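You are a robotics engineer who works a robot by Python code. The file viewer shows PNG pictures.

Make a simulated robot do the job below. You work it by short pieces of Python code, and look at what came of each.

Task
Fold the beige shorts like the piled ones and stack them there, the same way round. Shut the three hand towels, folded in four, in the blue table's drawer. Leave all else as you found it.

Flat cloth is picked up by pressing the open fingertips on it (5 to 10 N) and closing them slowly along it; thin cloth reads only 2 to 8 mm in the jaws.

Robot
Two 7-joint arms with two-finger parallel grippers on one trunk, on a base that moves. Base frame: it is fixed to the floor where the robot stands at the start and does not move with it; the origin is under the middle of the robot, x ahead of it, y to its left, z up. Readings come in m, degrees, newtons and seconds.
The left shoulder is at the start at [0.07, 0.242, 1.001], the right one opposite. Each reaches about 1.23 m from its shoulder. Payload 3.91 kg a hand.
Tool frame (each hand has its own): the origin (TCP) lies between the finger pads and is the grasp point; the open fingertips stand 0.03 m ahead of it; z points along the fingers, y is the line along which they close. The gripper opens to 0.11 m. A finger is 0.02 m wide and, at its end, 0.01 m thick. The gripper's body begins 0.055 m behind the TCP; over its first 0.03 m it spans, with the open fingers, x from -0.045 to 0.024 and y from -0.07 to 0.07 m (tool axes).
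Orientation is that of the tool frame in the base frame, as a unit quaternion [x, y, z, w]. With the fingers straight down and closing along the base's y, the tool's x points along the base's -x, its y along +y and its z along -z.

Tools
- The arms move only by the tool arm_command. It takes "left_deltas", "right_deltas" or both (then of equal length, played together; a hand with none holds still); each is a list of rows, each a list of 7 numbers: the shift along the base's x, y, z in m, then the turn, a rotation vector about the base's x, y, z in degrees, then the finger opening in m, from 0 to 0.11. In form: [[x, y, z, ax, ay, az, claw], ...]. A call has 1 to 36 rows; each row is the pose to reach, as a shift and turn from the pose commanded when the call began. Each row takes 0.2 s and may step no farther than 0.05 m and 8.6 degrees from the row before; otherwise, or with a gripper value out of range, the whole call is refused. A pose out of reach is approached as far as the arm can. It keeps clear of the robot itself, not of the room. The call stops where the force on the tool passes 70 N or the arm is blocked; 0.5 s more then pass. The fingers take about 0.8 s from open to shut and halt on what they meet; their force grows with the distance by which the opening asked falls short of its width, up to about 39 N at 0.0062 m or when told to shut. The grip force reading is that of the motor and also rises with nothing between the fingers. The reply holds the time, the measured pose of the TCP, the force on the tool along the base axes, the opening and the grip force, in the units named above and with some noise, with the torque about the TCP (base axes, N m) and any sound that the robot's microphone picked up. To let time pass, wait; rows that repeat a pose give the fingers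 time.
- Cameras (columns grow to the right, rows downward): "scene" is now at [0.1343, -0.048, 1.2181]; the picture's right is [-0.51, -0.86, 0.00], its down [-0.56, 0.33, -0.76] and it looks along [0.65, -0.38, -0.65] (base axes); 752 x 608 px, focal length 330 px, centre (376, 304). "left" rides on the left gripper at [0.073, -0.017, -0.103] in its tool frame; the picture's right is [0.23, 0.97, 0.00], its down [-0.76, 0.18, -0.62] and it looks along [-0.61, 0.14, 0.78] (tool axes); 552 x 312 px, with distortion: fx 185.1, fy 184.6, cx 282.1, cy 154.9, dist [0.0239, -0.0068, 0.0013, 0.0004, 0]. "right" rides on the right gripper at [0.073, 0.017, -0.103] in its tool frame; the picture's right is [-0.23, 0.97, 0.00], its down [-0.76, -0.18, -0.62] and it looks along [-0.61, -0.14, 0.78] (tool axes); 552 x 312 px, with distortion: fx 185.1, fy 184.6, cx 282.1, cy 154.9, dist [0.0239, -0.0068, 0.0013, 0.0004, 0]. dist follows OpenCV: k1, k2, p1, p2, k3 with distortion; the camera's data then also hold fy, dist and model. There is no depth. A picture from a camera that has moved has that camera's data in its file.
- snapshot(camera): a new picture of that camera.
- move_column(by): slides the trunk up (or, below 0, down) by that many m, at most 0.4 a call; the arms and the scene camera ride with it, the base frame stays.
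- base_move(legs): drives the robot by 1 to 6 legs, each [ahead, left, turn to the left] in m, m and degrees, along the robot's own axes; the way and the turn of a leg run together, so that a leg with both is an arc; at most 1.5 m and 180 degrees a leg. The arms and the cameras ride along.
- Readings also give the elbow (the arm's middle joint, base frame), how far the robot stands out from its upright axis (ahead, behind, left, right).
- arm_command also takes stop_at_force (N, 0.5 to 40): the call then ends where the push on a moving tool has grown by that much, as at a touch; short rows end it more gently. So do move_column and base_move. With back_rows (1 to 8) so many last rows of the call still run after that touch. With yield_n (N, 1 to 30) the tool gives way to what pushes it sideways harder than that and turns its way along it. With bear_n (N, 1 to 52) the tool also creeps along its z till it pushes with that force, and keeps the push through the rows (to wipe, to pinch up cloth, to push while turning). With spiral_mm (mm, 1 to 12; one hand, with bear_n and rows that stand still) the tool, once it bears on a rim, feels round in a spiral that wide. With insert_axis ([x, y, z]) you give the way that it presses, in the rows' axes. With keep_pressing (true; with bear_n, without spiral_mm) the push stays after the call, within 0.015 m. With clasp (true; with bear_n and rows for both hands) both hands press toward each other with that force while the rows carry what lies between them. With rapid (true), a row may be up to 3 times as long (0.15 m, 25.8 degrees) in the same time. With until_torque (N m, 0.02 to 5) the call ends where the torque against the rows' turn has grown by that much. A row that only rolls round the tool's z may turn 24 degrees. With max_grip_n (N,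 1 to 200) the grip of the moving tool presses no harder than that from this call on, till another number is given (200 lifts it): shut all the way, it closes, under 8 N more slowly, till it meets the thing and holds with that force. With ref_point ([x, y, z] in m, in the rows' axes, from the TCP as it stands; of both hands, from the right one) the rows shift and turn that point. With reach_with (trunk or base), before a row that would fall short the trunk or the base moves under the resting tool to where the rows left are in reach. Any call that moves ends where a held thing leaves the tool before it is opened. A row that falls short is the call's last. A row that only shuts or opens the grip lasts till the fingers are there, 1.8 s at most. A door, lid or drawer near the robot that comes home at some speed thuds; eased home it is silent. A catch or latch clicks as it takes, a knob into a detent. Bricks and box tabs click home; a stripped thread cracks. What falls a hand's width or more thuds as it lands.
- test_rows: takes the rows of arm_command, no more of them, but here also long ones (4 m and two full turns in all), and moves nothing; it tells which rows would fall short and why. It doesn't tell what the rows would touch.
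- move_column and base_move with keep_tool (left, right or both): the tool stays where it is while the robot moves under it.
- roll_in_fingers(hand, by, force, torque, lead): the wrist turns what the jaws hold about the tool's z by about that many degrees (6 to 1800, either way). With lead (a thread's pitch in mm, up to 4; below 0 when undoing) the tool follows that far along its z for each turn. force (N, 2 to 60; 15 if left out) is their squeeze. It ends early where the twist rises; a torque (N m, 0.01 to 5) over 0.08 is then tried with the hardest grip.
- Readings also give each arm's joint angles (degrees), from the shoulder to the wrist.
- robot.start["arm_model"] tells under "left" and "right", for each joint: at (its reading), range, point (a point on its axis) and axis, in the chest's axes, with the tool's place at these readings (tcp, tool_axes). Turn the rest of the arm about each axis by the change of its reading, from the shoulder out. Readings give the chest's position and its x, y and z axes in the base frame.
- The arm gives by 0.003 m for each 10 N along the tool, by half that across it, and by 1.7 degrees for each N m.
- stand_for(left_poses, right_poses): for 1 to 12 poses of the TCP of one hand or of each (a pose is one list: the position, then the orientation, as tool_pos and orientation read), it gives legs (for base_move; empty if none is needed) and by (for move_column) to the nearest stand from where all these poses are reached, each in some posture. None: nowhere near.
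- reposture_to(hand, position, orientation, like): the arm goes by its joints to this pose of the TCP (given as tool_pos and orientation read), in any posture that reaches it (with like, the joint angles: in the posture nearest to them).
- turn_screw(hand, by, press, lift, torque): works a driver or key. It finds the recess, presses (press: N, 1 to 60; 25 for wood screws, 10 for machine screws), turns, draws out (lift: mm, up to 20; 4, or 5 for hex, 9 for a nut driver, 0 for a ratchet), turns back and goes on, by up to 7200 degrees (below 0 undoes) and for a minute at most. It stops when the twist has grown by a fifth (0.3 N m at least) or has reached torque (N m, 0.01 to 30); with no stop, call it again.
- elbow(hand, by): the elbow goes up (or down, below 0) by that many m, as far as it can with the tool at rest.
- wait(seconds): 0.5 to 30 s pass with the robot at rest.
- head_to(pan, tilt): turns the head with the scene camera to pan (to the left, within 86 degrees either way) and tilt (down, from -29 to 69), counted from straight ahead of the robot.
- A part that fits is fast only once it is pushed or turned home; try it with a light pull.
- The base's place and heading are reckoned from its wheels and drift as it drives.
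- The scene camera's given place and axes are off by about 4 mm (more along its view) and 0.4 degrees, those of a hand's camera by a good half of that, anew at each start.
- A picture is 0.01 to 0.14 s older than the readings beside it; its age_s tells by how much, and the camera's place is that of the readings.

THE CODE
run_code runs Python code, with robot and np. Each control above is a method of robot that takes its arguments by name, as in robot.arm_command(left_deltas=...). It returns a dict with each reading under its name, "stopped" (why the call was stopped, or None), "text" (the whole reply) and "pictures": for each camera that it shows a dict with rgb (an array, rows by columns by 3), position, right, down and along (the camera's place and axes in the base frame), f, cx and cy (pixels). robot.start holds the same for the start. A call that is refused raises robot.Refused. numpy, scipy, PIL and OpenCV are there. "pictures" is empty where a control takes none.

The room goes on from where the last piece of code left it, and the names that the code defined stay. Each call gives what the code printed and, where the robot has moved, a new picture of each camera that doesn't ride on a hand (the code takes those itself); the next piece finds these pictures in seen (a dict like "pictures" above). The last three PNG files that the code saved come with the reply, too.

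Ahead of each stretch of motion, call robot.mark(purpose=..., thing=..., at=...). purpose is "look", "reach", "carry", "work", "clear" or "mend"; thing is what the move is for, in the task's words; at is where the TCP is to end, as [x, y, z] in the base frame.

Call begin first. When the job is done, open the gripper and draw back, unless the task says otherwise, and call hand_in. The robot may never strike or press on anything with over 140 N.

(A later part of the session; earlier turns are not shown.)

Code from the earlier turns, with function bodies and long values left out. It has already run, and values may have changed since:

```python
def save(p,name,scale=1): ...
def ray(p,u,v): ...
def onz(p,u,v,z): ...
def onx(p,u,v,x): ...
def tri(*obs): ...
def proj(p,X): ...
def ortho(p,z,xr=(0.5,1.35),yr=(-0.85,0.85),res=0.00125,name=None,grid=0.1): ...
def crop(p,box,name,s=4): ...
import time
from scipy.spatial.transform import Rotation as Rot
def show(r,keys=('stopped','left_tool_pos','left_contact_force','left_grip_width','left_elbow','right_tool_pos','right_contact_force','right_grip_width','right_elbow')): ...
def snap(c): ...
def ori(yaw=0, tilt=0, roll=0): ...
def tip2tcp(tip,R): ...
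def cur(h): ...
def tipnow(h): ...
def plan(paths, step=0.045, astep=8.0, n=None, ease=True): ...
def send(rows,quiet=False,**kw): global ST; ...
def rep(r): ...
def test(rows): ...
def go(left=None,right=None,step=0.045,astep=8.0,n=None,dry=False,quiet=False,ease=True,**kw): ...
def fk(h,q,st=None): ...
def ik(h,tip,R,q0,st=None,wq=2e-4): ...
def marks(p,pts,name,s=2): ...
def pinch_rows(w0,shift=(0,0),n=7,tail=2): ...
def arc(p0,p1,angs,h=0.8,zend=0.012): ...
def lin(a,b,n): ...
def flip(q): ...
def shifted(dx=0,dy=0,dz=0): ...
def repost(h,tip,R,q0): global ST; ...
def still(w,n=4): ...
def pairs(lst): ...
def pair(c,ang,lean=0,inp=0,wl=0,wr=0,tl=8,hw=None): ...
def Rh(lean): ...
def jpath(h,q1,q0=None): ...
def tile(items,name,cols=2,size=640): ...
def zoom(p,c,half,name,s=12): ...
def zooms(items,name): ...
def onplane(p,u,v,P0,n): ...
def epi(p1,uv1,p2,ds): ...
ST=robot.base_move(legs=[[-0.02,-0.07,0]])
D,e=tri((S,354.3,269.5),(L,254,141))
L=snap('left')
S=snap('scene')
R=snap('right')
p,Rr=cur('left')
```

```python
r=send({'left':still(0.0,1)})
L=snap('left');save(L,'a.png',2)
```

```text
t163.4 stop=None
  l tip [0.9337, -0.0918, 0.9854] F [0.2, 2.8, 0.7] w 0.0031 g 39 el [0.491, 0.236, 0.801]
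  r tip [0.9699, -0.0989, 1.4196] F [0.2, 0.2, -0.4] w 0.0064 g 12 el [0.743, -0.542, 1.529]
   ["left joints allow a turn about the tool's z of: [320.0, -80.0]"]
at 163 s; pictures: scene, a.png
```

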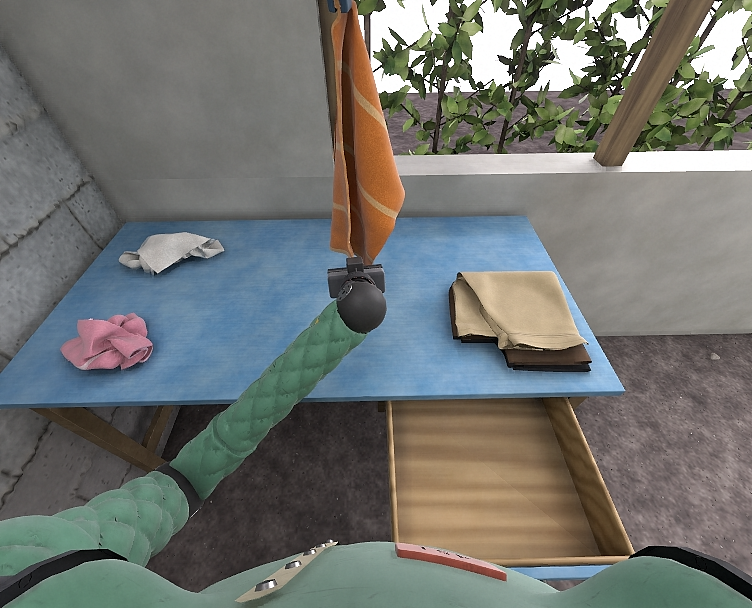

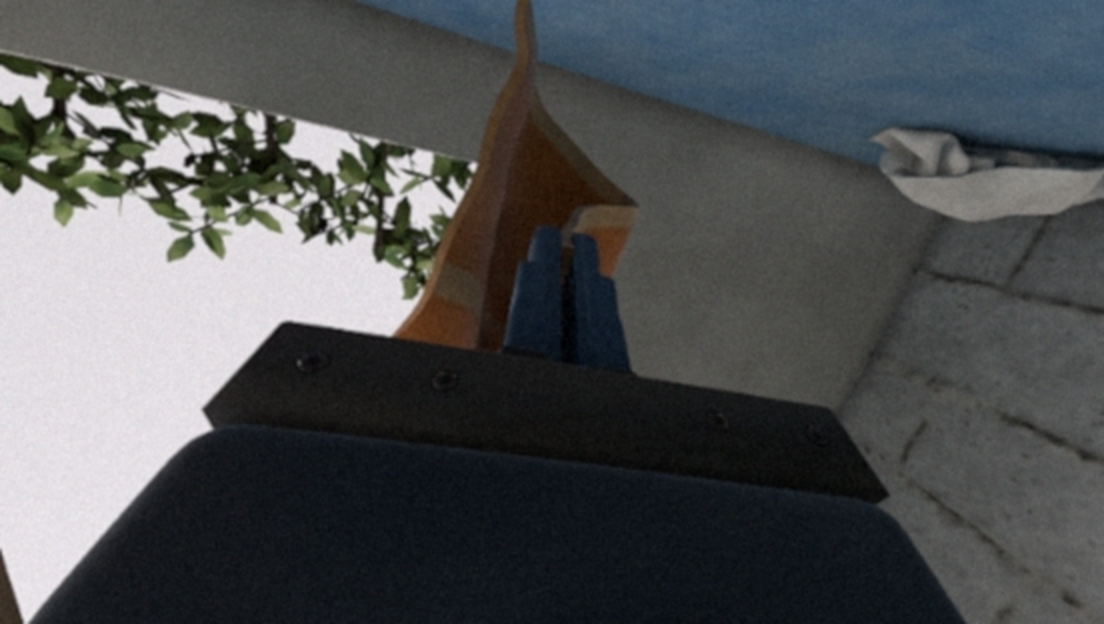

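```python
def Ry(lean): return Rot.from_euler('y',-lean,degrees=True)
def swing(c0,c1,u0,u1,d0,d1,fs):
    u0=np.array(u0,float)/np.linalg.norm(u0);u1=np.array(u1,float)/np.linalg.norm(u1)
    ax=np.cross(u0,u1);an=np.arctan2(np.linalg.norm(ax),u0@u1);ax/=np.linalg.norm(ax);out=[]
    for f in fs:
        u=Rot.from_rotvec(ax*an*f).apply(u0);c=np.array(c0)+(np.array(c1)-np.array(c0))*f;d=d0+(d1-d0)*f-0.02*np.sin(np.pi*f)
        out.append((c+u*d/2,c-u*d/2))
    return out
pl,pr=tipnow('left'),tipnow('right');fs=[0.25,0.5,0.75,1.0]
sw=swing((pl+pr)/2,[0.84,0.0,1.15],pl-pr,[0,1,0],np.linalg.norm(pl-pr),0.425,fs)
lp=[(s[0],ori(8-98*f,70-75*f),0) for s,f in zip(sw,fs)]
rp=[(s[1],ori(-20-65*f,15-35*f),0) for s,f in zip(sw,fs)]
t=go(lp,rp,step=0.04,dry=True)
if 'every row' in t['text']:
    robot.mark(purpose='work',thing='hand towels',at=[0.84,0.21,1.18])
    r=go(lp,rp,step=0.04);print(ST['left_joint angles'],ST['right_joint angles'])
    time.sleep(1.5)
    S=snap('scene');L=snap('left');R=snap('right');crop(S,(120,100,480,380),'c.png',3);save(L,'a.png',2);save(R,'b.png',2)
```

```text
17 rows
TEST every row is in reach
t169.1 stop=None
  l tip [0.8393, 0.2126, 1.1499] F [0.2, -0.2, -0.7] w 0.0026 g 39 el [0.539, 0.566, 1.208]
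  r tip [0.8395, -0.2126, 1.1508] F [0.3, 0.4, 0.2] w 0.0063 g 13 el [0.674, -0.761, 1.36]
   ["left joints allow a turn about the tool's z of: [130.0, -200.0]", "right joints allow a turn about the tool's z of: [10.0, -330.0]"]
[69.1, 63.7, -53.7, 123.1, 88.8, -113.2, -34.4] [101.8, 47.1, -93.9, 122.6, 105.8, -71.2, 159.4]
at 171 s; pictures: scene, c.png, a.png, b.png
```

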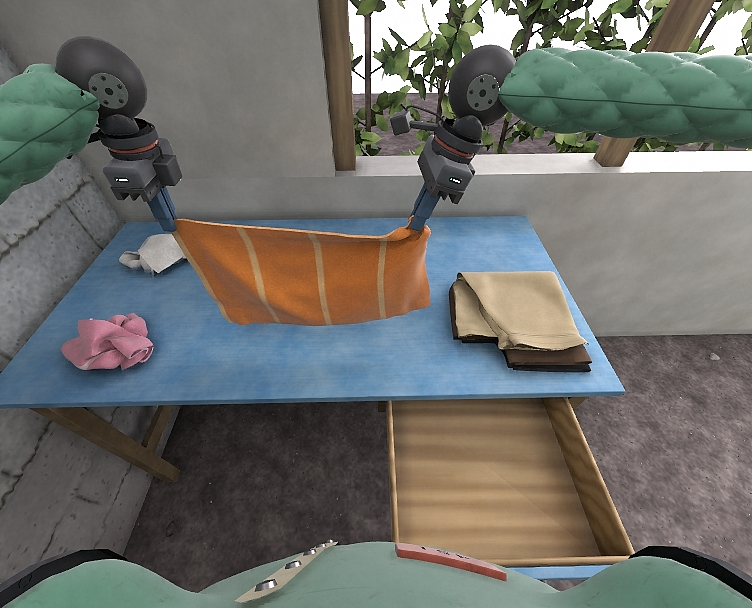

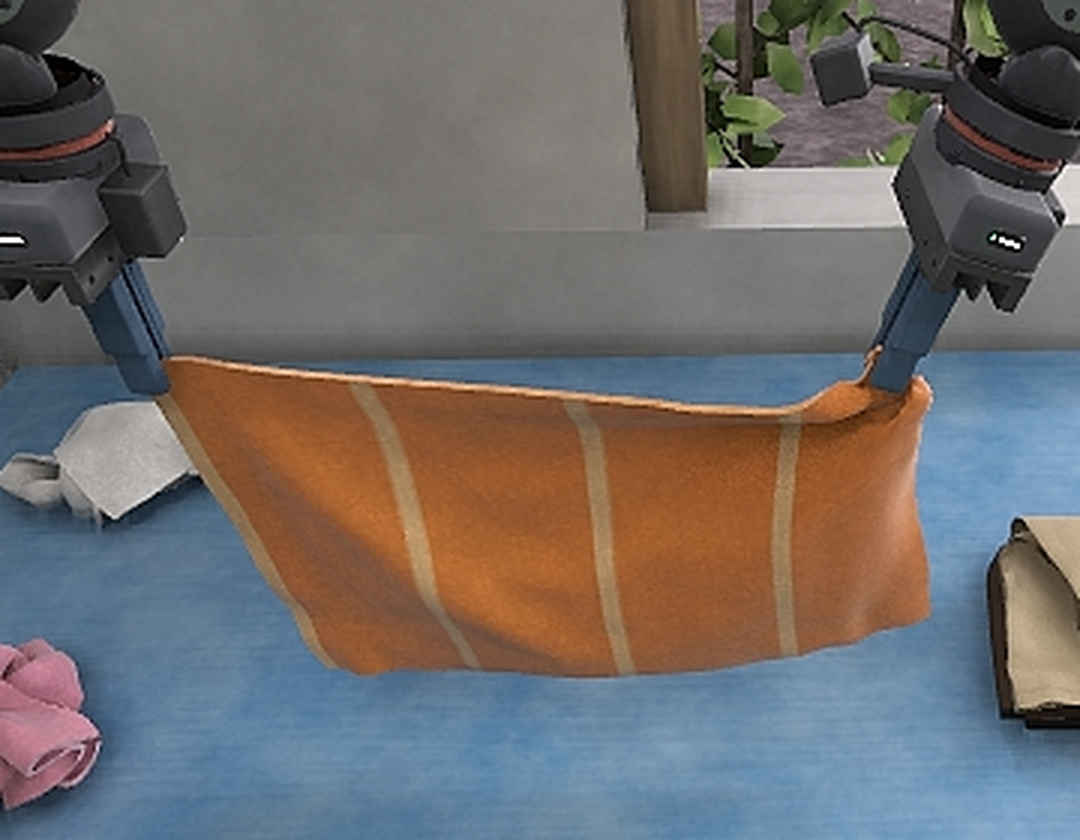

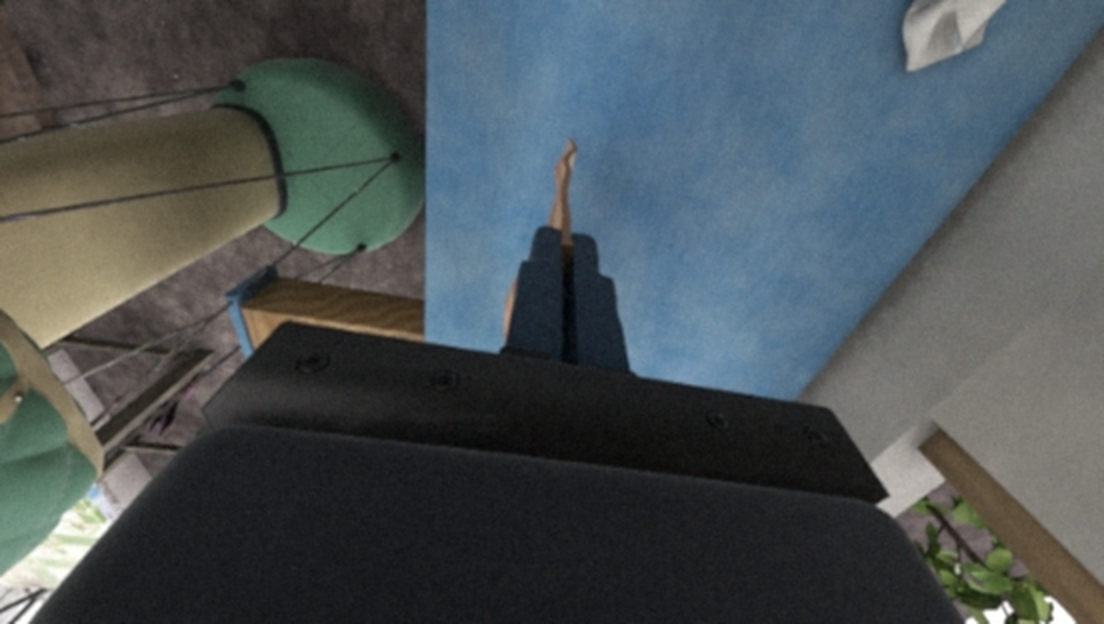

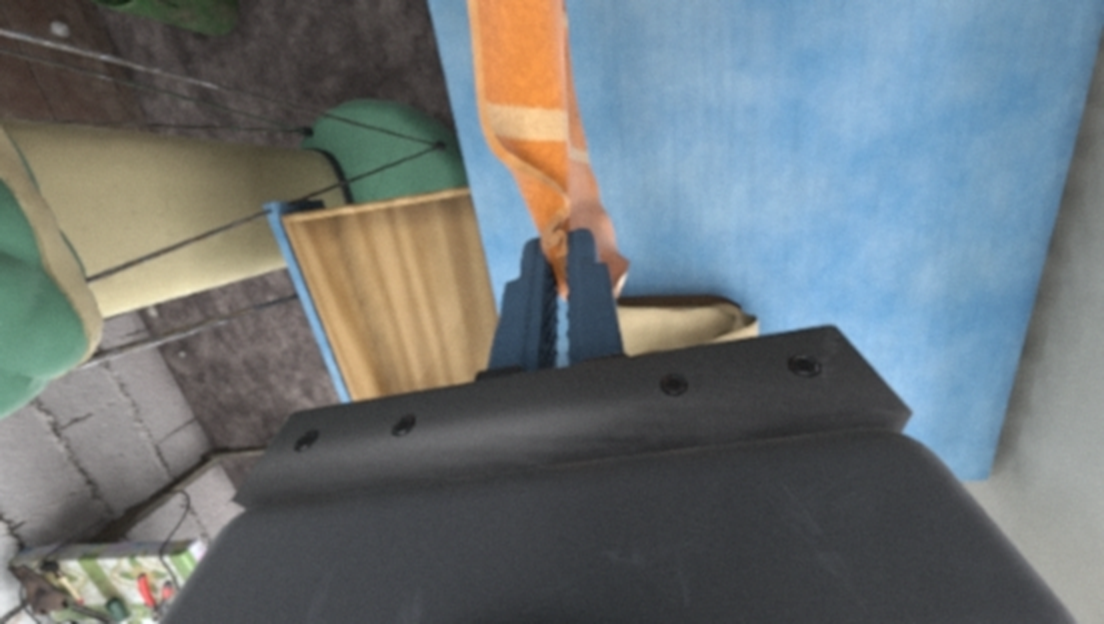

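```python
for uv in [(232,323),(240,324.5),(328,325.5),(385,318),(430,306)]: print(uv,[onx(S,*uv,x).round(3).tolist() for x in (0.83,0.85,0.87)])
lp=[([0.80,0.220,1.125],ori(-90,-3),0)]
rp=[([0.80,-0.220,1.125],ori(-88,-50),0)]
t=go(lp,rp,step=0.03,dry=True)
if 'every row' in t['text']:
    r=go(lp,rp,step=0.03);print(ST['left_joint angles'],ST['right_joint angles'])
    time.sleep(1.5)
    S=snap('scene');L=snap('left');R=snap('right');crop(S,(120,130,480,410),'c.png',3);save(R,'b.png',2)
```

```text
(232, 323) [[0.83, 0.19, 0.884], [0.85, 0.205, 0.858], [0.87, 0.219, 0.833]]
(240, 324.5) [[0.83, 0.173, 0.878], [0.85, 0.187, 0.852], [0.87, 0.2, 0.827]]
(328, 325.5) [[0.83, -0.032, 0.876], [0.85, -0.028, 0.85], [0.87, -0.023, 0.824]]
(385, 318) [[0.83, -0.165, 0.905], [0.85, -0.166, 0.88], [0.87, -0.167, 0.855]]
(430, 306) [[0.83, -0.263, 0.947], [0.85, -0.267, 0.924], [0.87, -0.272, 0.901]]
4 rows
TEST every row is in reach
t173.5 stop=None
  l tip [0.7995, 0.2202, 1.1251] F [0.1, -0.9, -0.3] w 0.0026 g 39 el [0.493, 0.59, 1.223]
  r tip [0.8, -0.219, 1.1252] F [0.8, 0.6, 0.0] w 0.0063 g 12 el [0.584, -0.843, 1.265]
   ["left joints allow a turn about the tool's z of: [130.0, -200.0]", "right joints allow a turn about the tool's z of: [30.0, -320.0]"]
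[69.5, 69.6, -57.6, 128.3, 90.0, -107.0, -33.7] [86.7, 60.5, -87.5, 129.7, 112.6, -45.3, 147.5]
at 175 s; pictures: scene, c.png, b.png
```

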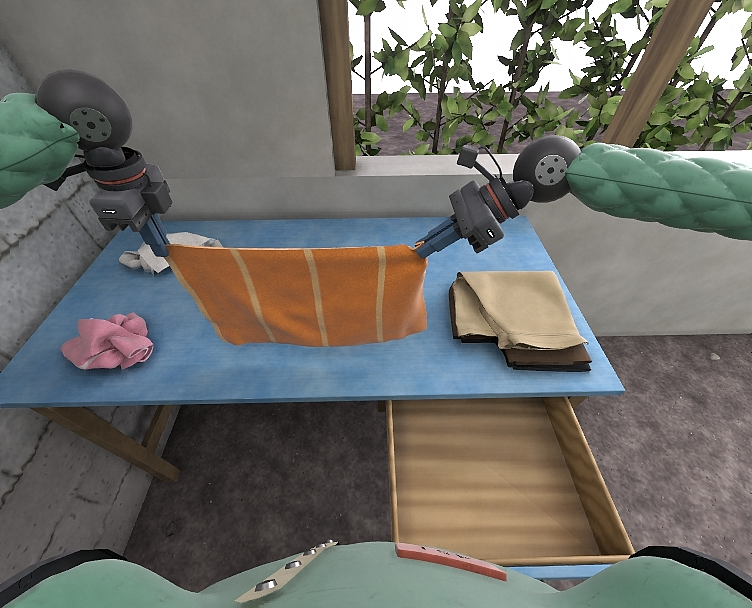

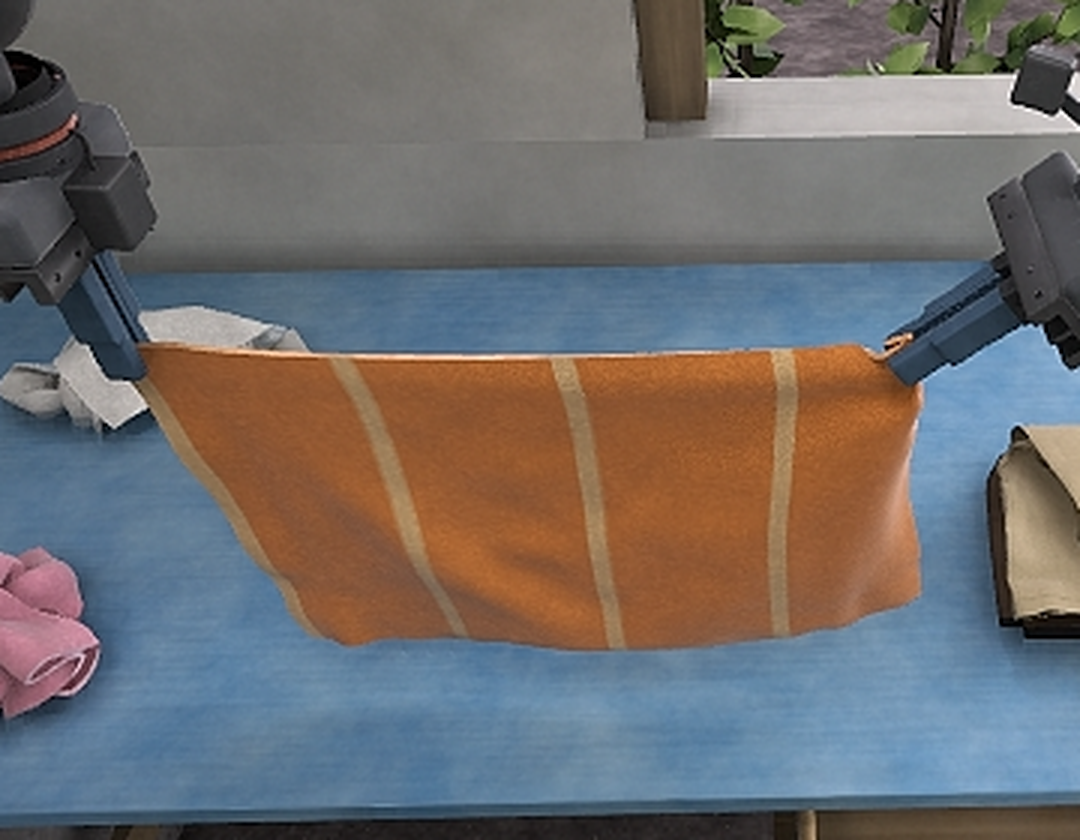

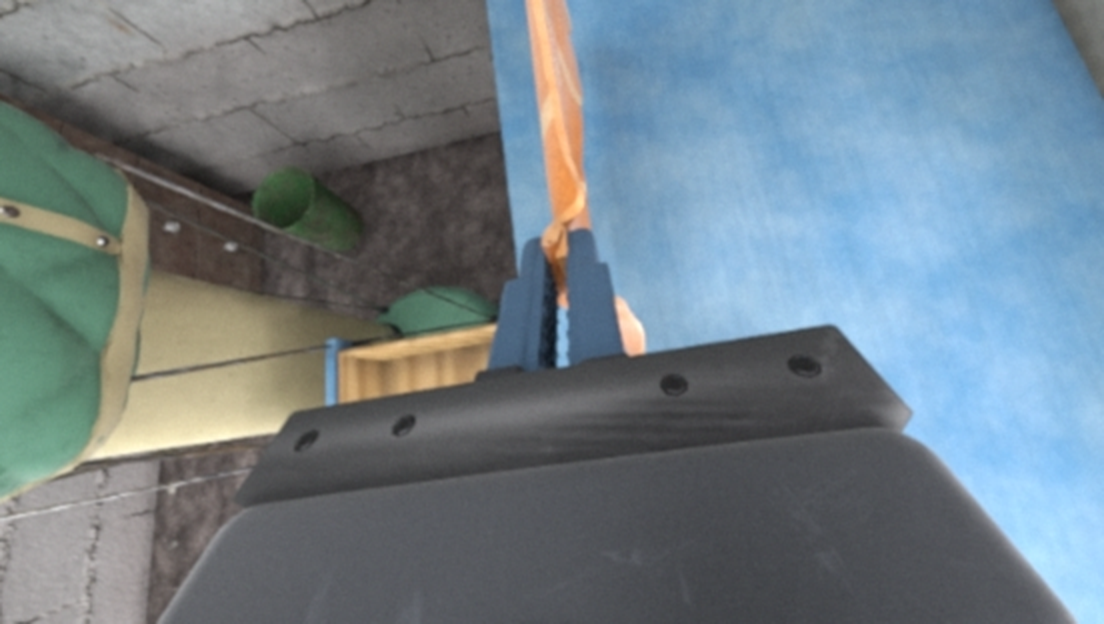

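```python
def body_pts(tip,R,w=0.0,h='right'):
    tcp=tip2tcp(tip,R);pts=[[x,y,zz] for x in (-0.026,0.024) for y in (-0.07,0.07) for zz in (-0.055,-0.125)]
    pts+=[[-0.045,y,zz] for y in (-0.02,0.02) for zz in (-0.055,-0.09)]
    cy=0.017 if h=='right' else -0.017
    pts+=[[0.073+a,cy+b,-0.103+c] for a in (-0.018,0.018) for b in (-0.018,0.018) for c in (-0.025,0.008)]
    pts+=[[0.05*np.cos(a),0.05*np.sin(a),-0.19] for a in np.arange(0,6.28,0.5)]
    return tcp+R.apply(pts)
def fing_pts(tip,R,w):
    return tip2tcp(tip,R)+R.apply([[x,s*(w/2+t),zz] for x in (-0.01,0.01) for s in (-1,1) for t,zz in ((0,0.03),(0.01,0.03),(0.02,0.005))])
def low(tip,R,w=0,h='right'): return body_pts(tip,R,w,h)[:,2].min().round(3),fing_pts(tip,R,w)[:,2].min().round(3)
for tl in (-50,-35,-20):
    for ln in (35,45): print(tl,ln,low([0.83,-0.19,0.82],Ry(ln)*ori(-88,tl),0.02))
def two(x,zz,lean,yc=0.035,d=0.44,tr=-50,tl=-3,w=0,dx=0):
    return ([x+dx,yc+d/2,zz],Ry(lean)*ori(-90,tl),w),([x-dx,yc-d/2,zz],Ry(lean)*ori(-88,tr),w)
def twos(l): a=[two(*x) for x in l];return [i[0] for i in a],[i[1] for i in a]
pp=twos([(0.825,1.09,0,0.03),(0.89,1.045,-5),(0.955,0.985,-5),(1.005,0.937,0)])
t=go(*pp,step=0.025,dry=True)
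if 'every row' in t['text']:
    r=go(*pp,step=0.025)
    S=snap('scene');ortho(S,0.803,xr=(0.72,1.15),yr=(-0.35,0.38),res=0.0006,name='a.png',grid=0.05)
```

```text
-50 35 (np.float64(0.81), np.float64(0.802))
-50 45 (np.float64(0.797), np.float64(0.801))
-35 35 (np.float64(0.826), np.float64(0.804))
-35 45 (np.float64(0.811), np.float64(0.802))
-20 35 (np.float64(0.839), np.float64(0.806))
-20 45 (np.float64(0.822), np.float64(0.804))
12 rows
TEST every row is in reach
t179.0 stop=None
  l tip [1.0064, 0.2552, 0.9365] F [0.0, -0.8, -0.4] w 0.0026 g 39 el [0.582, 0.525, 1.143]
  r tip [1.0065, -0.1846, 0.9359] F [1.0, 0.9, 0.2] w 0.0063 g 13 el [0.687, -0.735, 1.166]
   ["left joints allow a turn about the tool's z of: [120.0, -230.0]", "right joints allow a turn about the tool's z of: [80.0, -300.0]"]
at 179 s; pictures: scene, a.png
```

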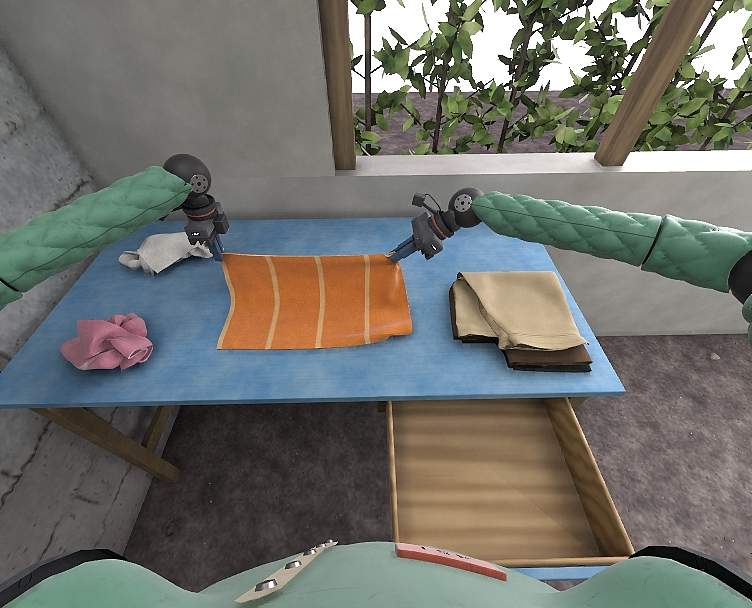

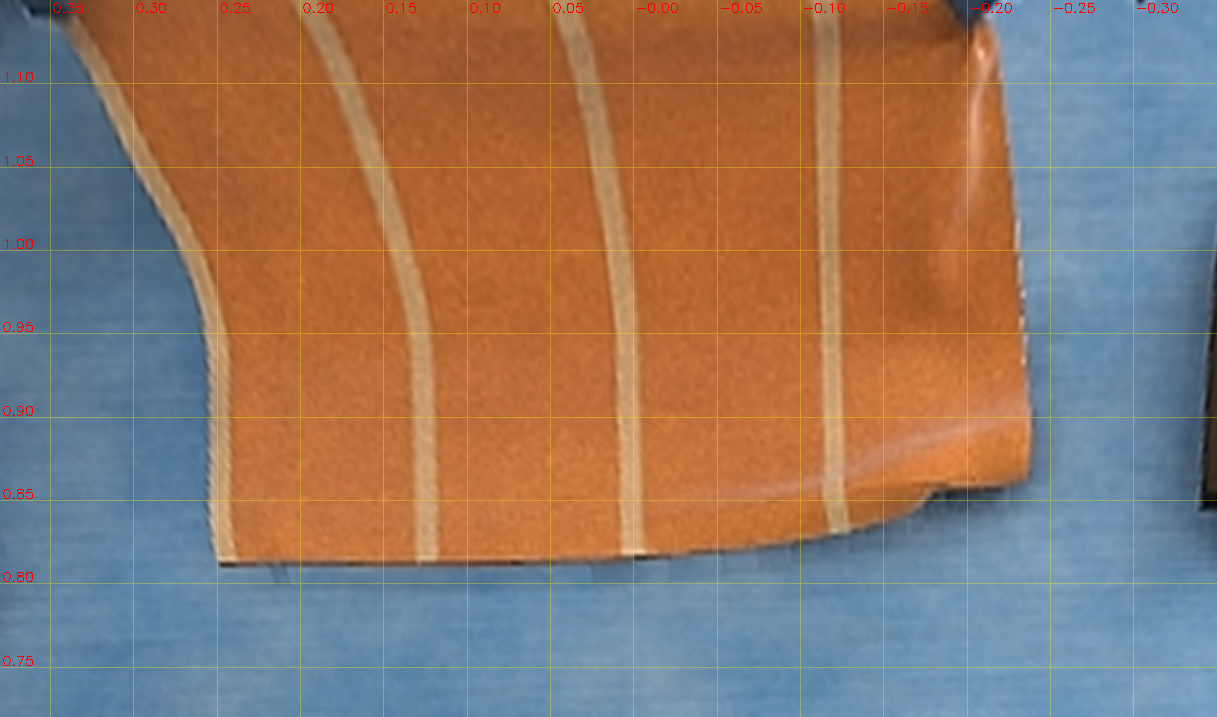

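```python
pp=twos([(1.07,0.937,0)])
t=go(*pp,step=0.02,dry=True)
if 'every row' in t['text']:
    r=go(*pp,step=0.02)
    S=snap('scene');ortho(S,0.803,xr=(0.72,1.15),yr=(-0.35,0.38),res=0.0006,name='a.png',grid=0.05)
```

```text
4 rows
TEST every row is in reach
t180.7 stop=None
  l tip [1.0693, 0.2548, 0.9373] F [-0.4, -0.7, -0.2] w 0.0026 g 38 el [0.624, 0.492, 1.14]
  r tip [1.0688, -0.1852, 0.9374] F [0.7, 0.7, 0.0] w 0.0063 g 12 el [0.711, -0.703, 1.161]
   ["left joints allow a turn about the tool's z of: [110.0, -240.0]", "right joints allow a turn about the tool's z of: [80.0, -290.0]"]
at 181 s; pictures: scene, a.png
```

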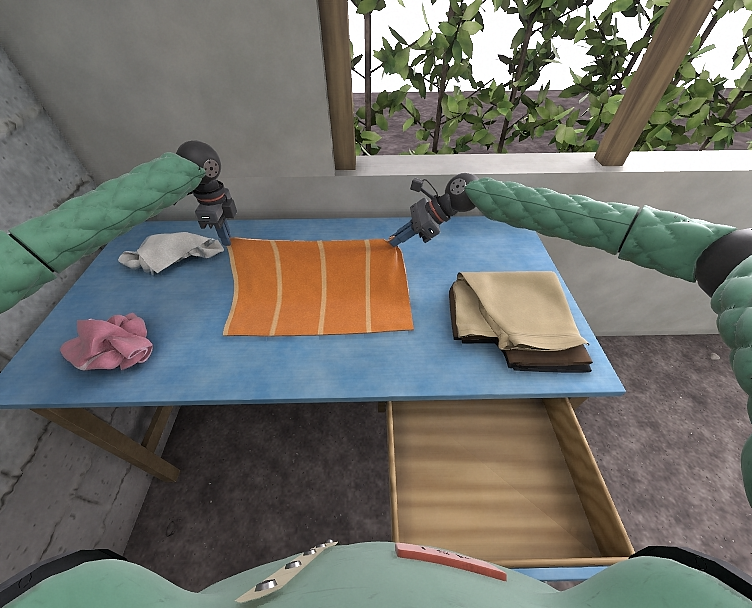

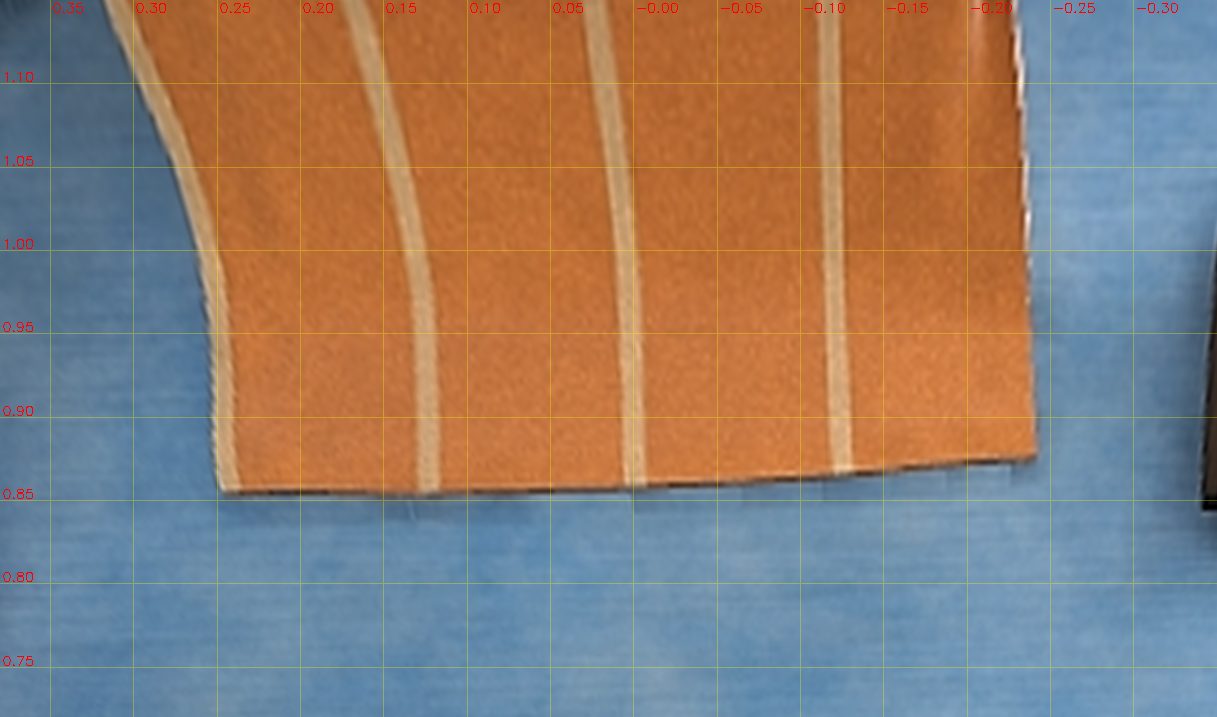

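```python
def W2(xl,xr,zz,ln,tr,w=0,yl=0.245,yr=-0.195,lr=None):
    return ([xl,yl,zz],Ry(ln)*ori(-90,-3),w),([xr,yr,zz],Ry(ln if lr is None else lr)*ori(-88,tr),w)
def W2s(l): a=[W2(*x) for x in l];return [i[0] for i in a],[i[1] for i in a]
pp=W2s([(1.0,1.012,0.928,15,-45,0,0.25,-0.19),(0.94,0.96,0.875,32,-38),(0.882,0.908,0.826,45,-30,0,0.245,-0.195,40)])
t=go(*pp,step=0.022,dry=True)
if 'every row' in t['text']:
    r=go(*pp,step=0.022)
    S=snap('scene');ortho(S,0.808,xr=(0.72,1.15),yr=(-0.35,0.38),res=0.0006,name='a.png',grid=0.05)
    L=snap('left');R=snap('right');save(L,'b.png',2);save(R,'c.png',2)
```

```text
11 rows
TEST every row is in reach
t183.7 stop=None
  l tip [0.8823, 0.244, 0.8258] F [0.2, 0.8, 0.3] w 0.0026 g 39 el [0.412, 0.598, 1.13]
  r tip [0.9083, -0.1951, 0.826] F [0.7, 1.3, 0.3] w 0.0063 g 13 el [0.589, -0.766, 1.033]
   ["left joints allow a turn about the tool's z of: [170.0, -280.0]", "right joints allow a turn about the tool's z of: [80.0, -360.0]"]
at 184 s; pictures: scene, a.png, b.png, c.png
```

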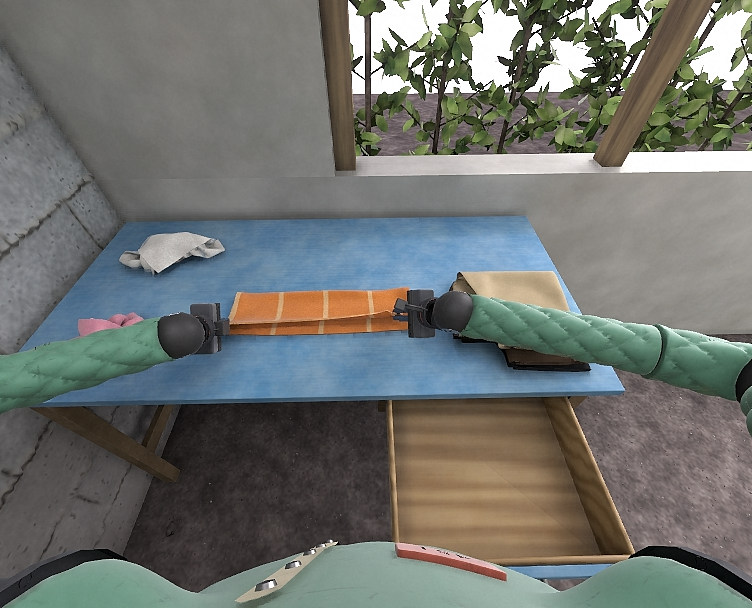

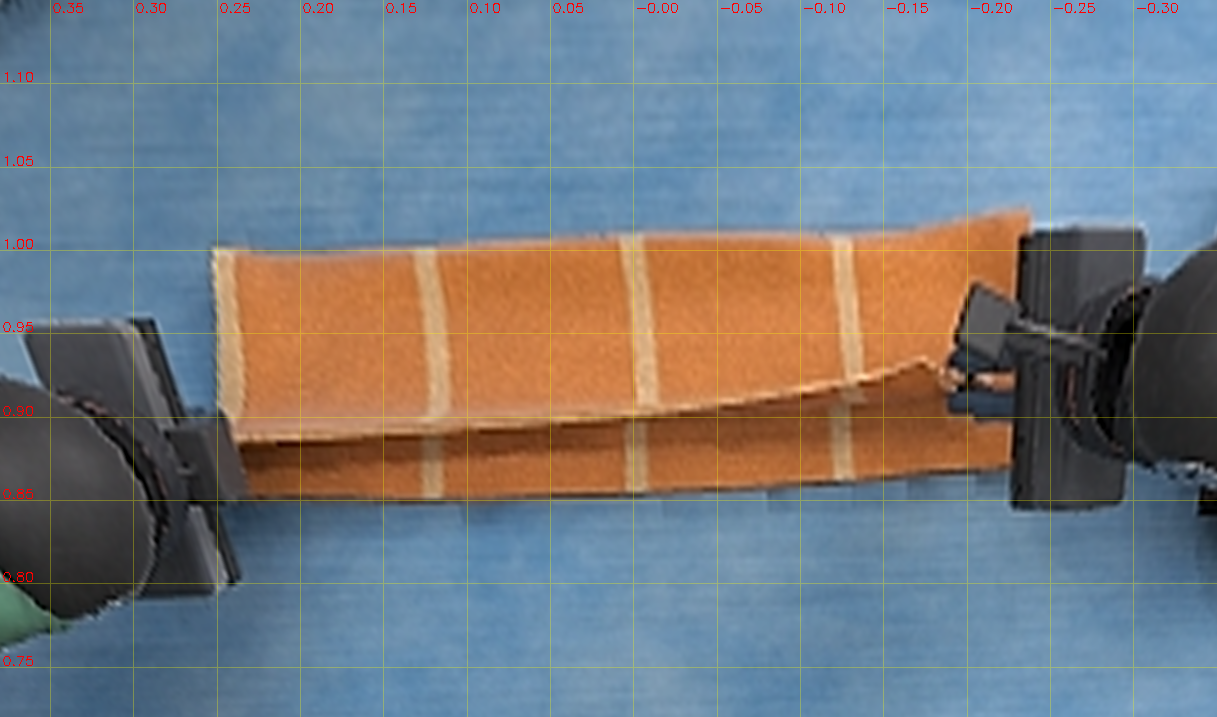

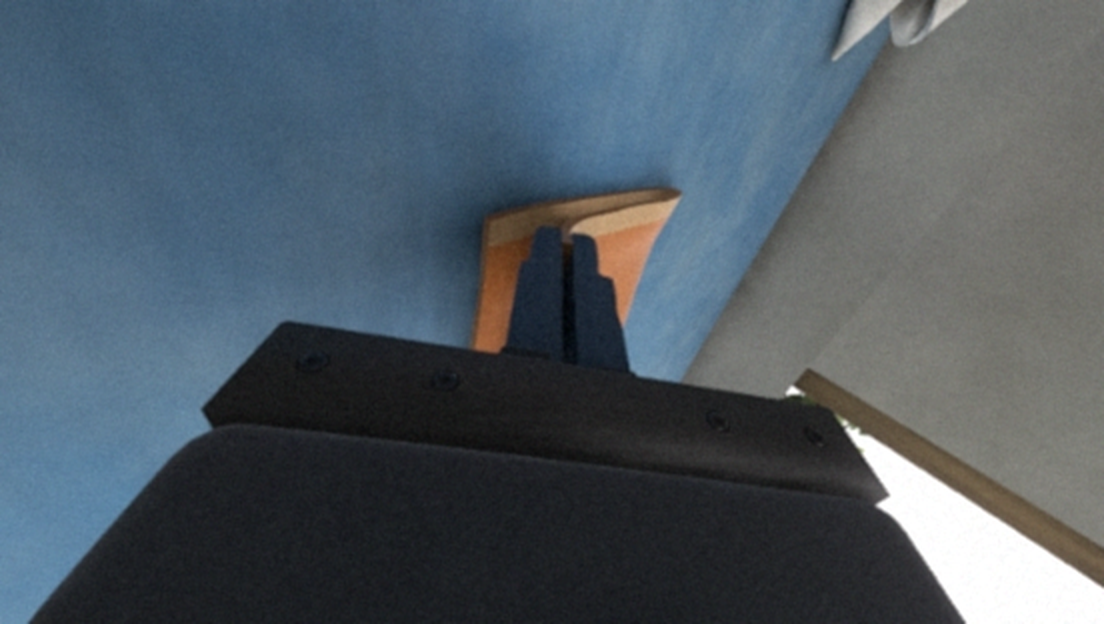

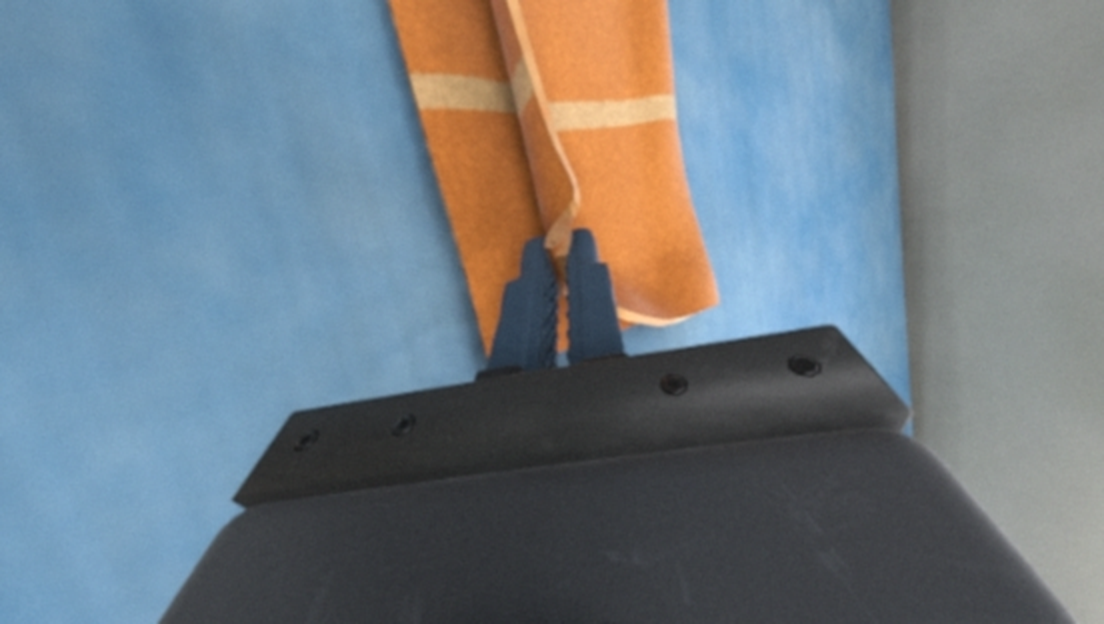

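```python
robot.mark(purpose='clear',thing='hand towels',at=[0.9,0.1,0.95])
r=go(*W2s([(0.876,0.902,0.828,45,-30,0.02,0.245,-0.197,40)]),n=3,quiet=True)
lp=[([0.85,0.25,0.845],Ry(45)*ori(-90,-3),0.03),([0.84,0.22,0.90],Ry(25)*ori(-65,0),0.04),([0.90,0.06,0.93],ori(-5,0),0.05)]
rp=[([0.873,-0.215,0.845],Ry(40)*ori(-88,-30),0.03),([0.87,-0.25,0.92],Ry(25)*ori(-70,-20),0.04),([0.93,-0.33,1.06],ori(-20,0),0.04)]
t=go(lp,rp,step=0.035,dry=True)
if 'every row' in t['text']:
    r=go(lp,rp,step=0.035)
    S=snap('scene');ortho(S,0.808,xr=(0.72,1.15),yr=(-0.35,0.38),res=0.0006,name='a.png',grid=0.05)
    L=snap('left');ortho(L,0.808,xr=(0.72,1.15),yr=(-0.35,0.38),res=0.0006,name='b.png',grid=0.05)
```

```text
15 rows
TEST every row is in reach
t189.8 stop=None
  l tip [0.9, 0.0606, 0.9301] F [-0.1, 0.4, -0.3] w 0.0506 g 0 el [0.61, 0.463, 1.056]
  r tip [0.9305, -0.3292, 1.0592] F [0.1, 0.4, 0.0] w 0.0403 g 0 el [0.675, -0.761, 1.211]
   ["left joints allow a turn about the tool's z of: [230.0, -120.0]", "right joints allow a turn about the tool's z of: [90.0, -250.0]"]
at 190 s; pictures: scene, a.png, b.png
```

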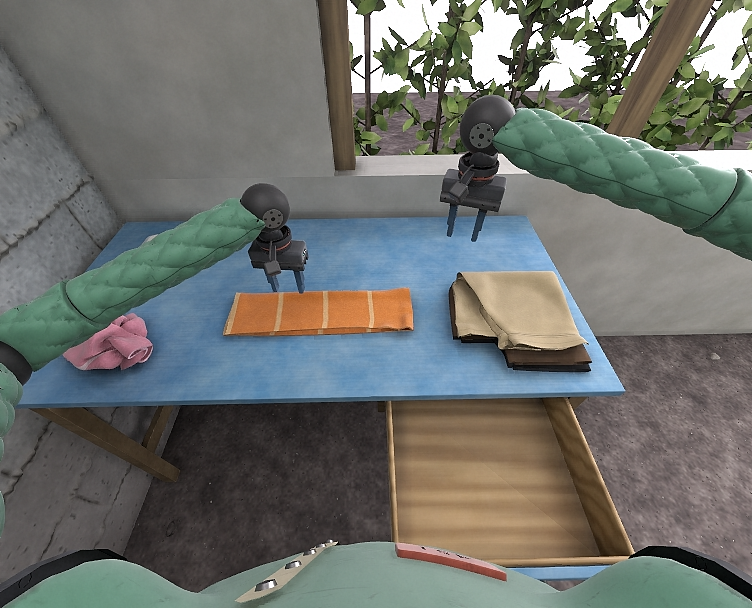

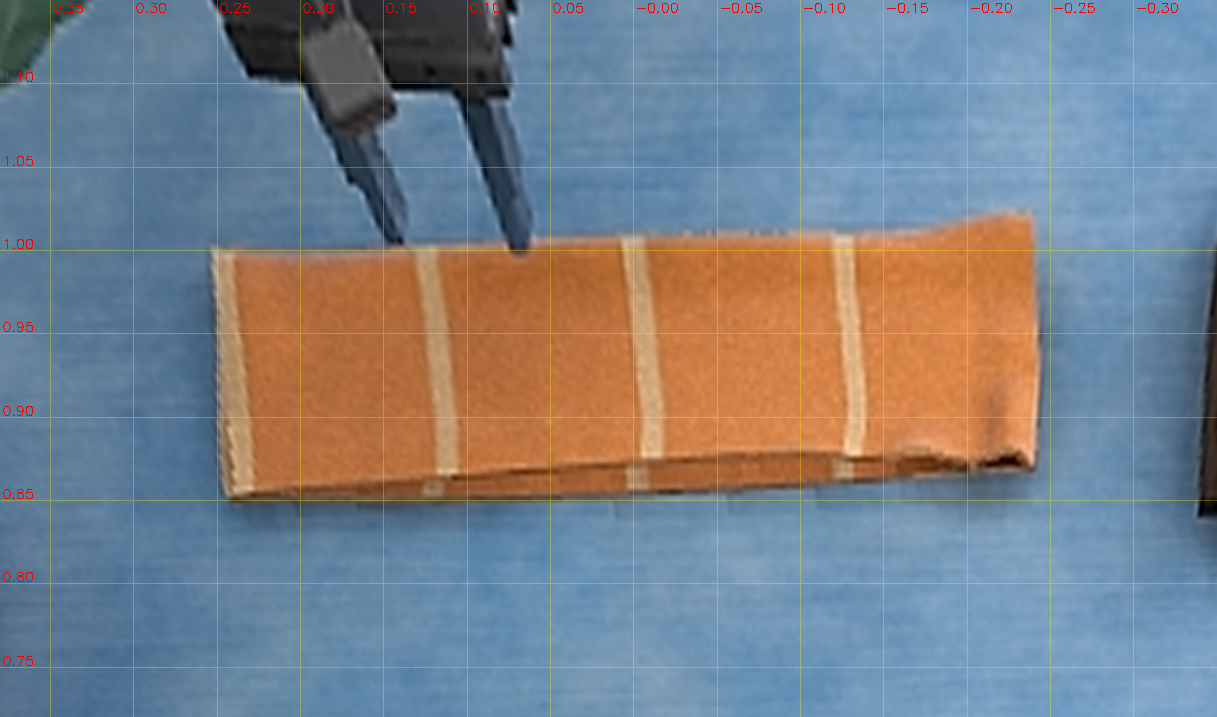

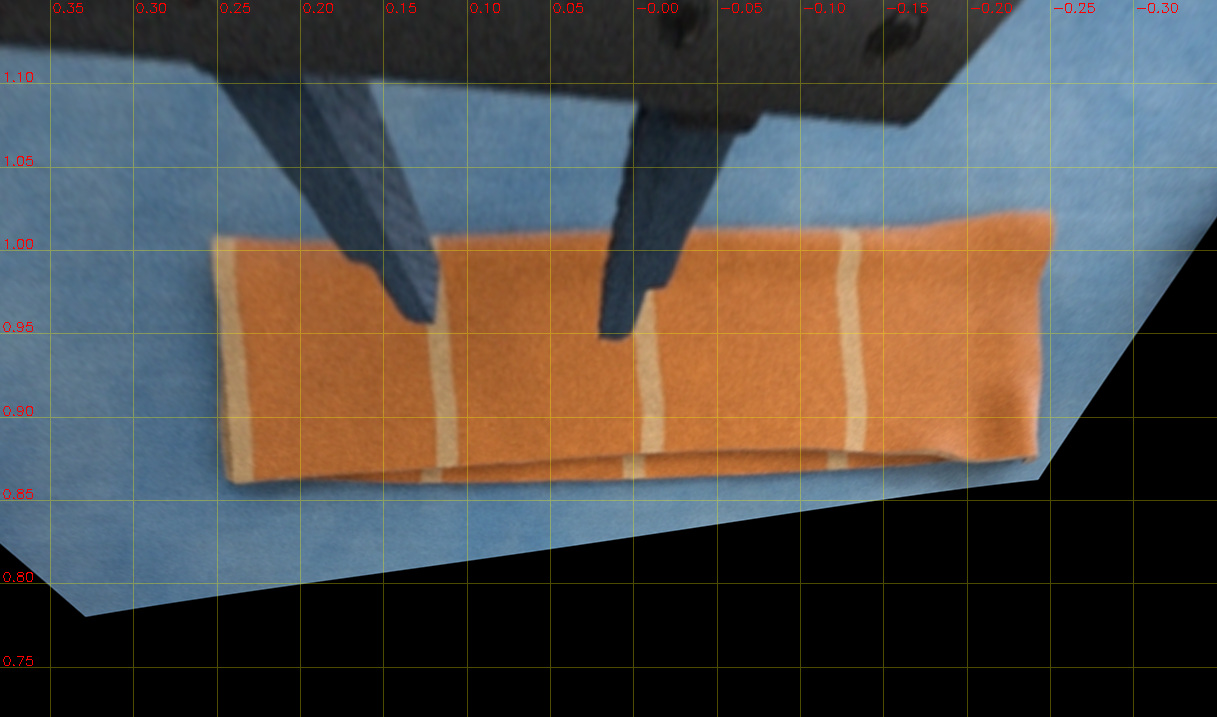

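```python
robot.mark(purpose='reach',thing='hand towels',at=[0.935,0.002,0.837])
r=go(left=[([0.93,0.008,0.86],ori(2,0),0.06),([0.935,0.002,0.813],ori(2,0),0.06)],step=0.035,quiet=True)
r=send({'left':still(0.06,4)},bear_n=8)
robot.mark(purpose='work',thing='hand towels',at=[0.935,0.002,0.837])
r=send({'left':still(0.06,1)+pinch_rows(0.06,n=8,tail=3)},bear_n=8)
S=snap('scene');ortho(S,0.808,xr=(0.72,1.15),yr=(-0.35,0.38),res=0.0006,name='a.png',grid=0.05)
L=snap('left');save(L,'b.png',2)
```

```text
t192.3 stop=None
  l tip [0.935, 0.0016, 0.8066] F [-0.7, 0.5, 6.0] w 0.0592 g 0 el [0.625, 0.401, 0.994]
  r tip [0.9302, -0.3297, 1.0594] F [0.2, -0.2, 0.1] w 0.0403 g 0 el [0.675, -0.761, 1.212]
   ["left joints allow a turn about the tool's z of: [240.0, -130.0]"]
t200.8 stop=None
  l tip [0.9351, 0.0017, 0.807] F [1.1, 1.5, 7.9] w 0.0079 g 19 el [0.625, 0.401, 0.993]
  r tip [0.9306, -0.3297, 1.0592] F [0.3, 0.0, 0.3] w 0.0403 g 0 el [0.675, -0.761, 1.211]
   ["left joints allow a turn about the tool's z of: [240.0, -130.0]"]
at 201 s; pictures: scene, a.png, b.png
```

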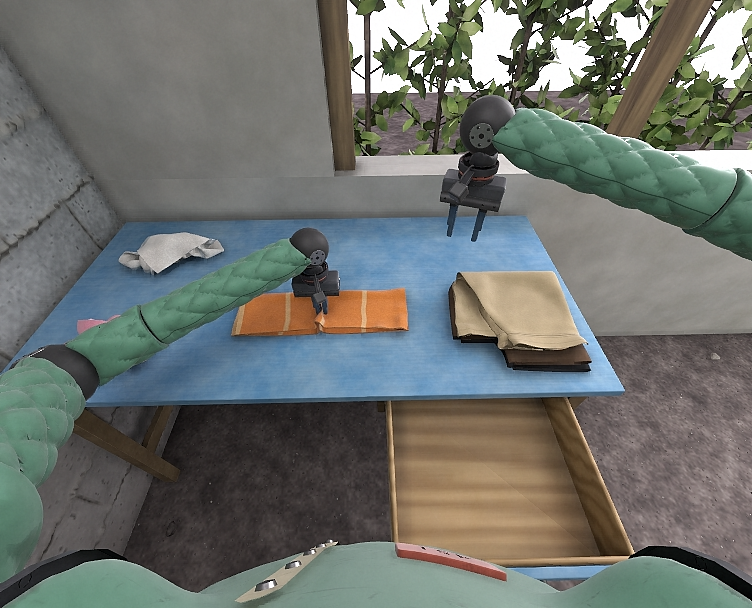

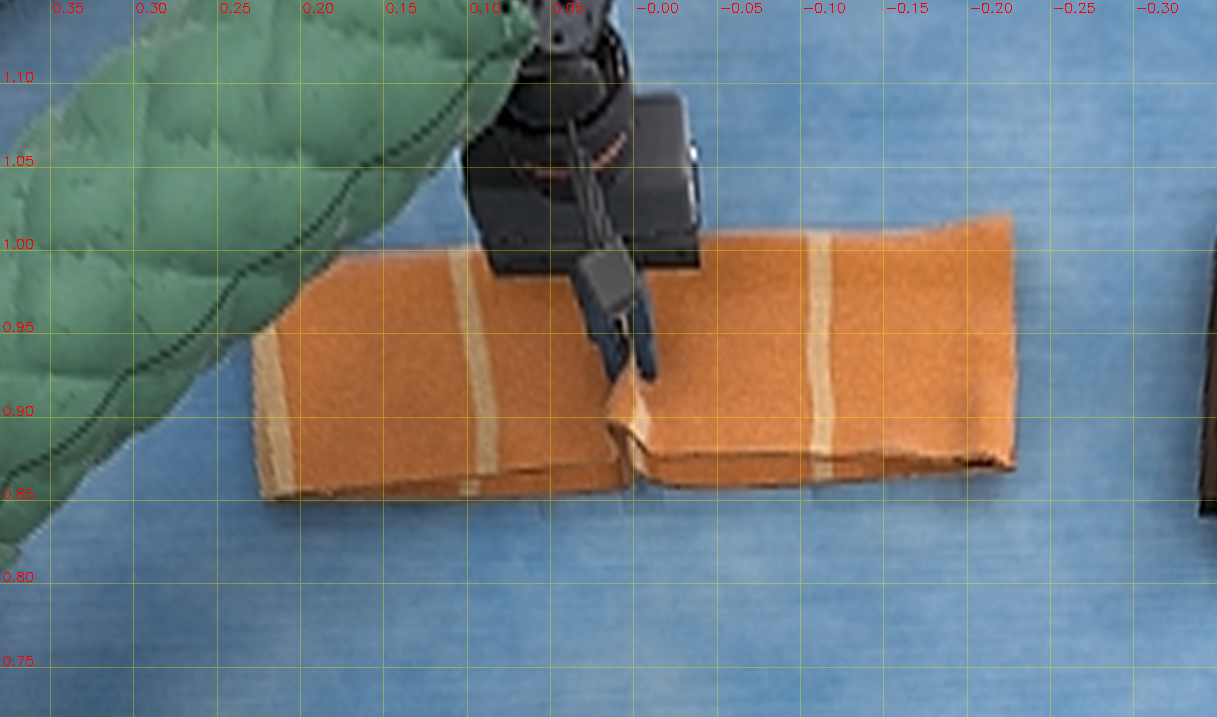

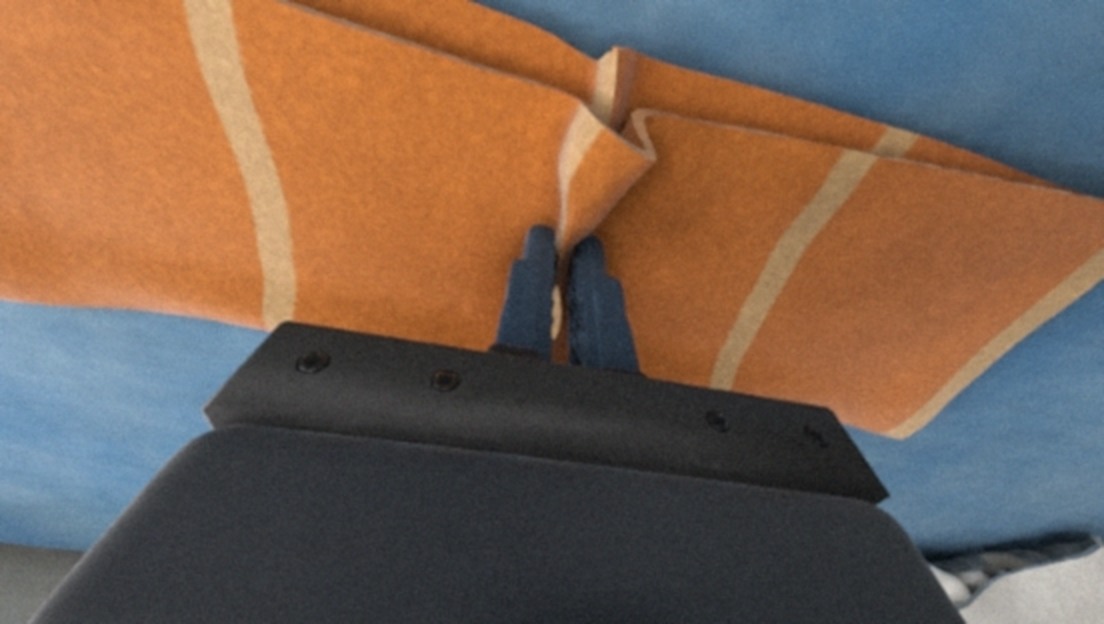

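```python
robot.mark(purpose='carry',thing='hand towels',at=[0.6,-0.3,0.98])
r=go(left=[([0.935,0.002,0.90],ori(2,0),0),([0.92,0.0,1.07],ori(2,0),0)],step=0.03)
time.sleep(1)
S=snap('scene');L=snap('left');R=snap('right');crop(S,(230,130,430,350),'a.png',4);save(L,'b.png',2);save(R,'c.png',2)
```

```text
t203.1 stop=None
  l tip [0.9197, 0.0002, 1.0666] F [0.1, 0.5, -1.1] w 0.0045 g 39 el [0.69, 0.441, 1.192]
  r tip [0.9305, -0.3296, 1.0594] F [0.3, 0.2, 0.3] w 0.0403 g 0 el [0.675, -0.761, 1.212]
   ["left joints allow a turn about the tool's z of: [240.0, -100.0]"]
at 204 s; pictures: scene, a.png, b.png, c.png
```

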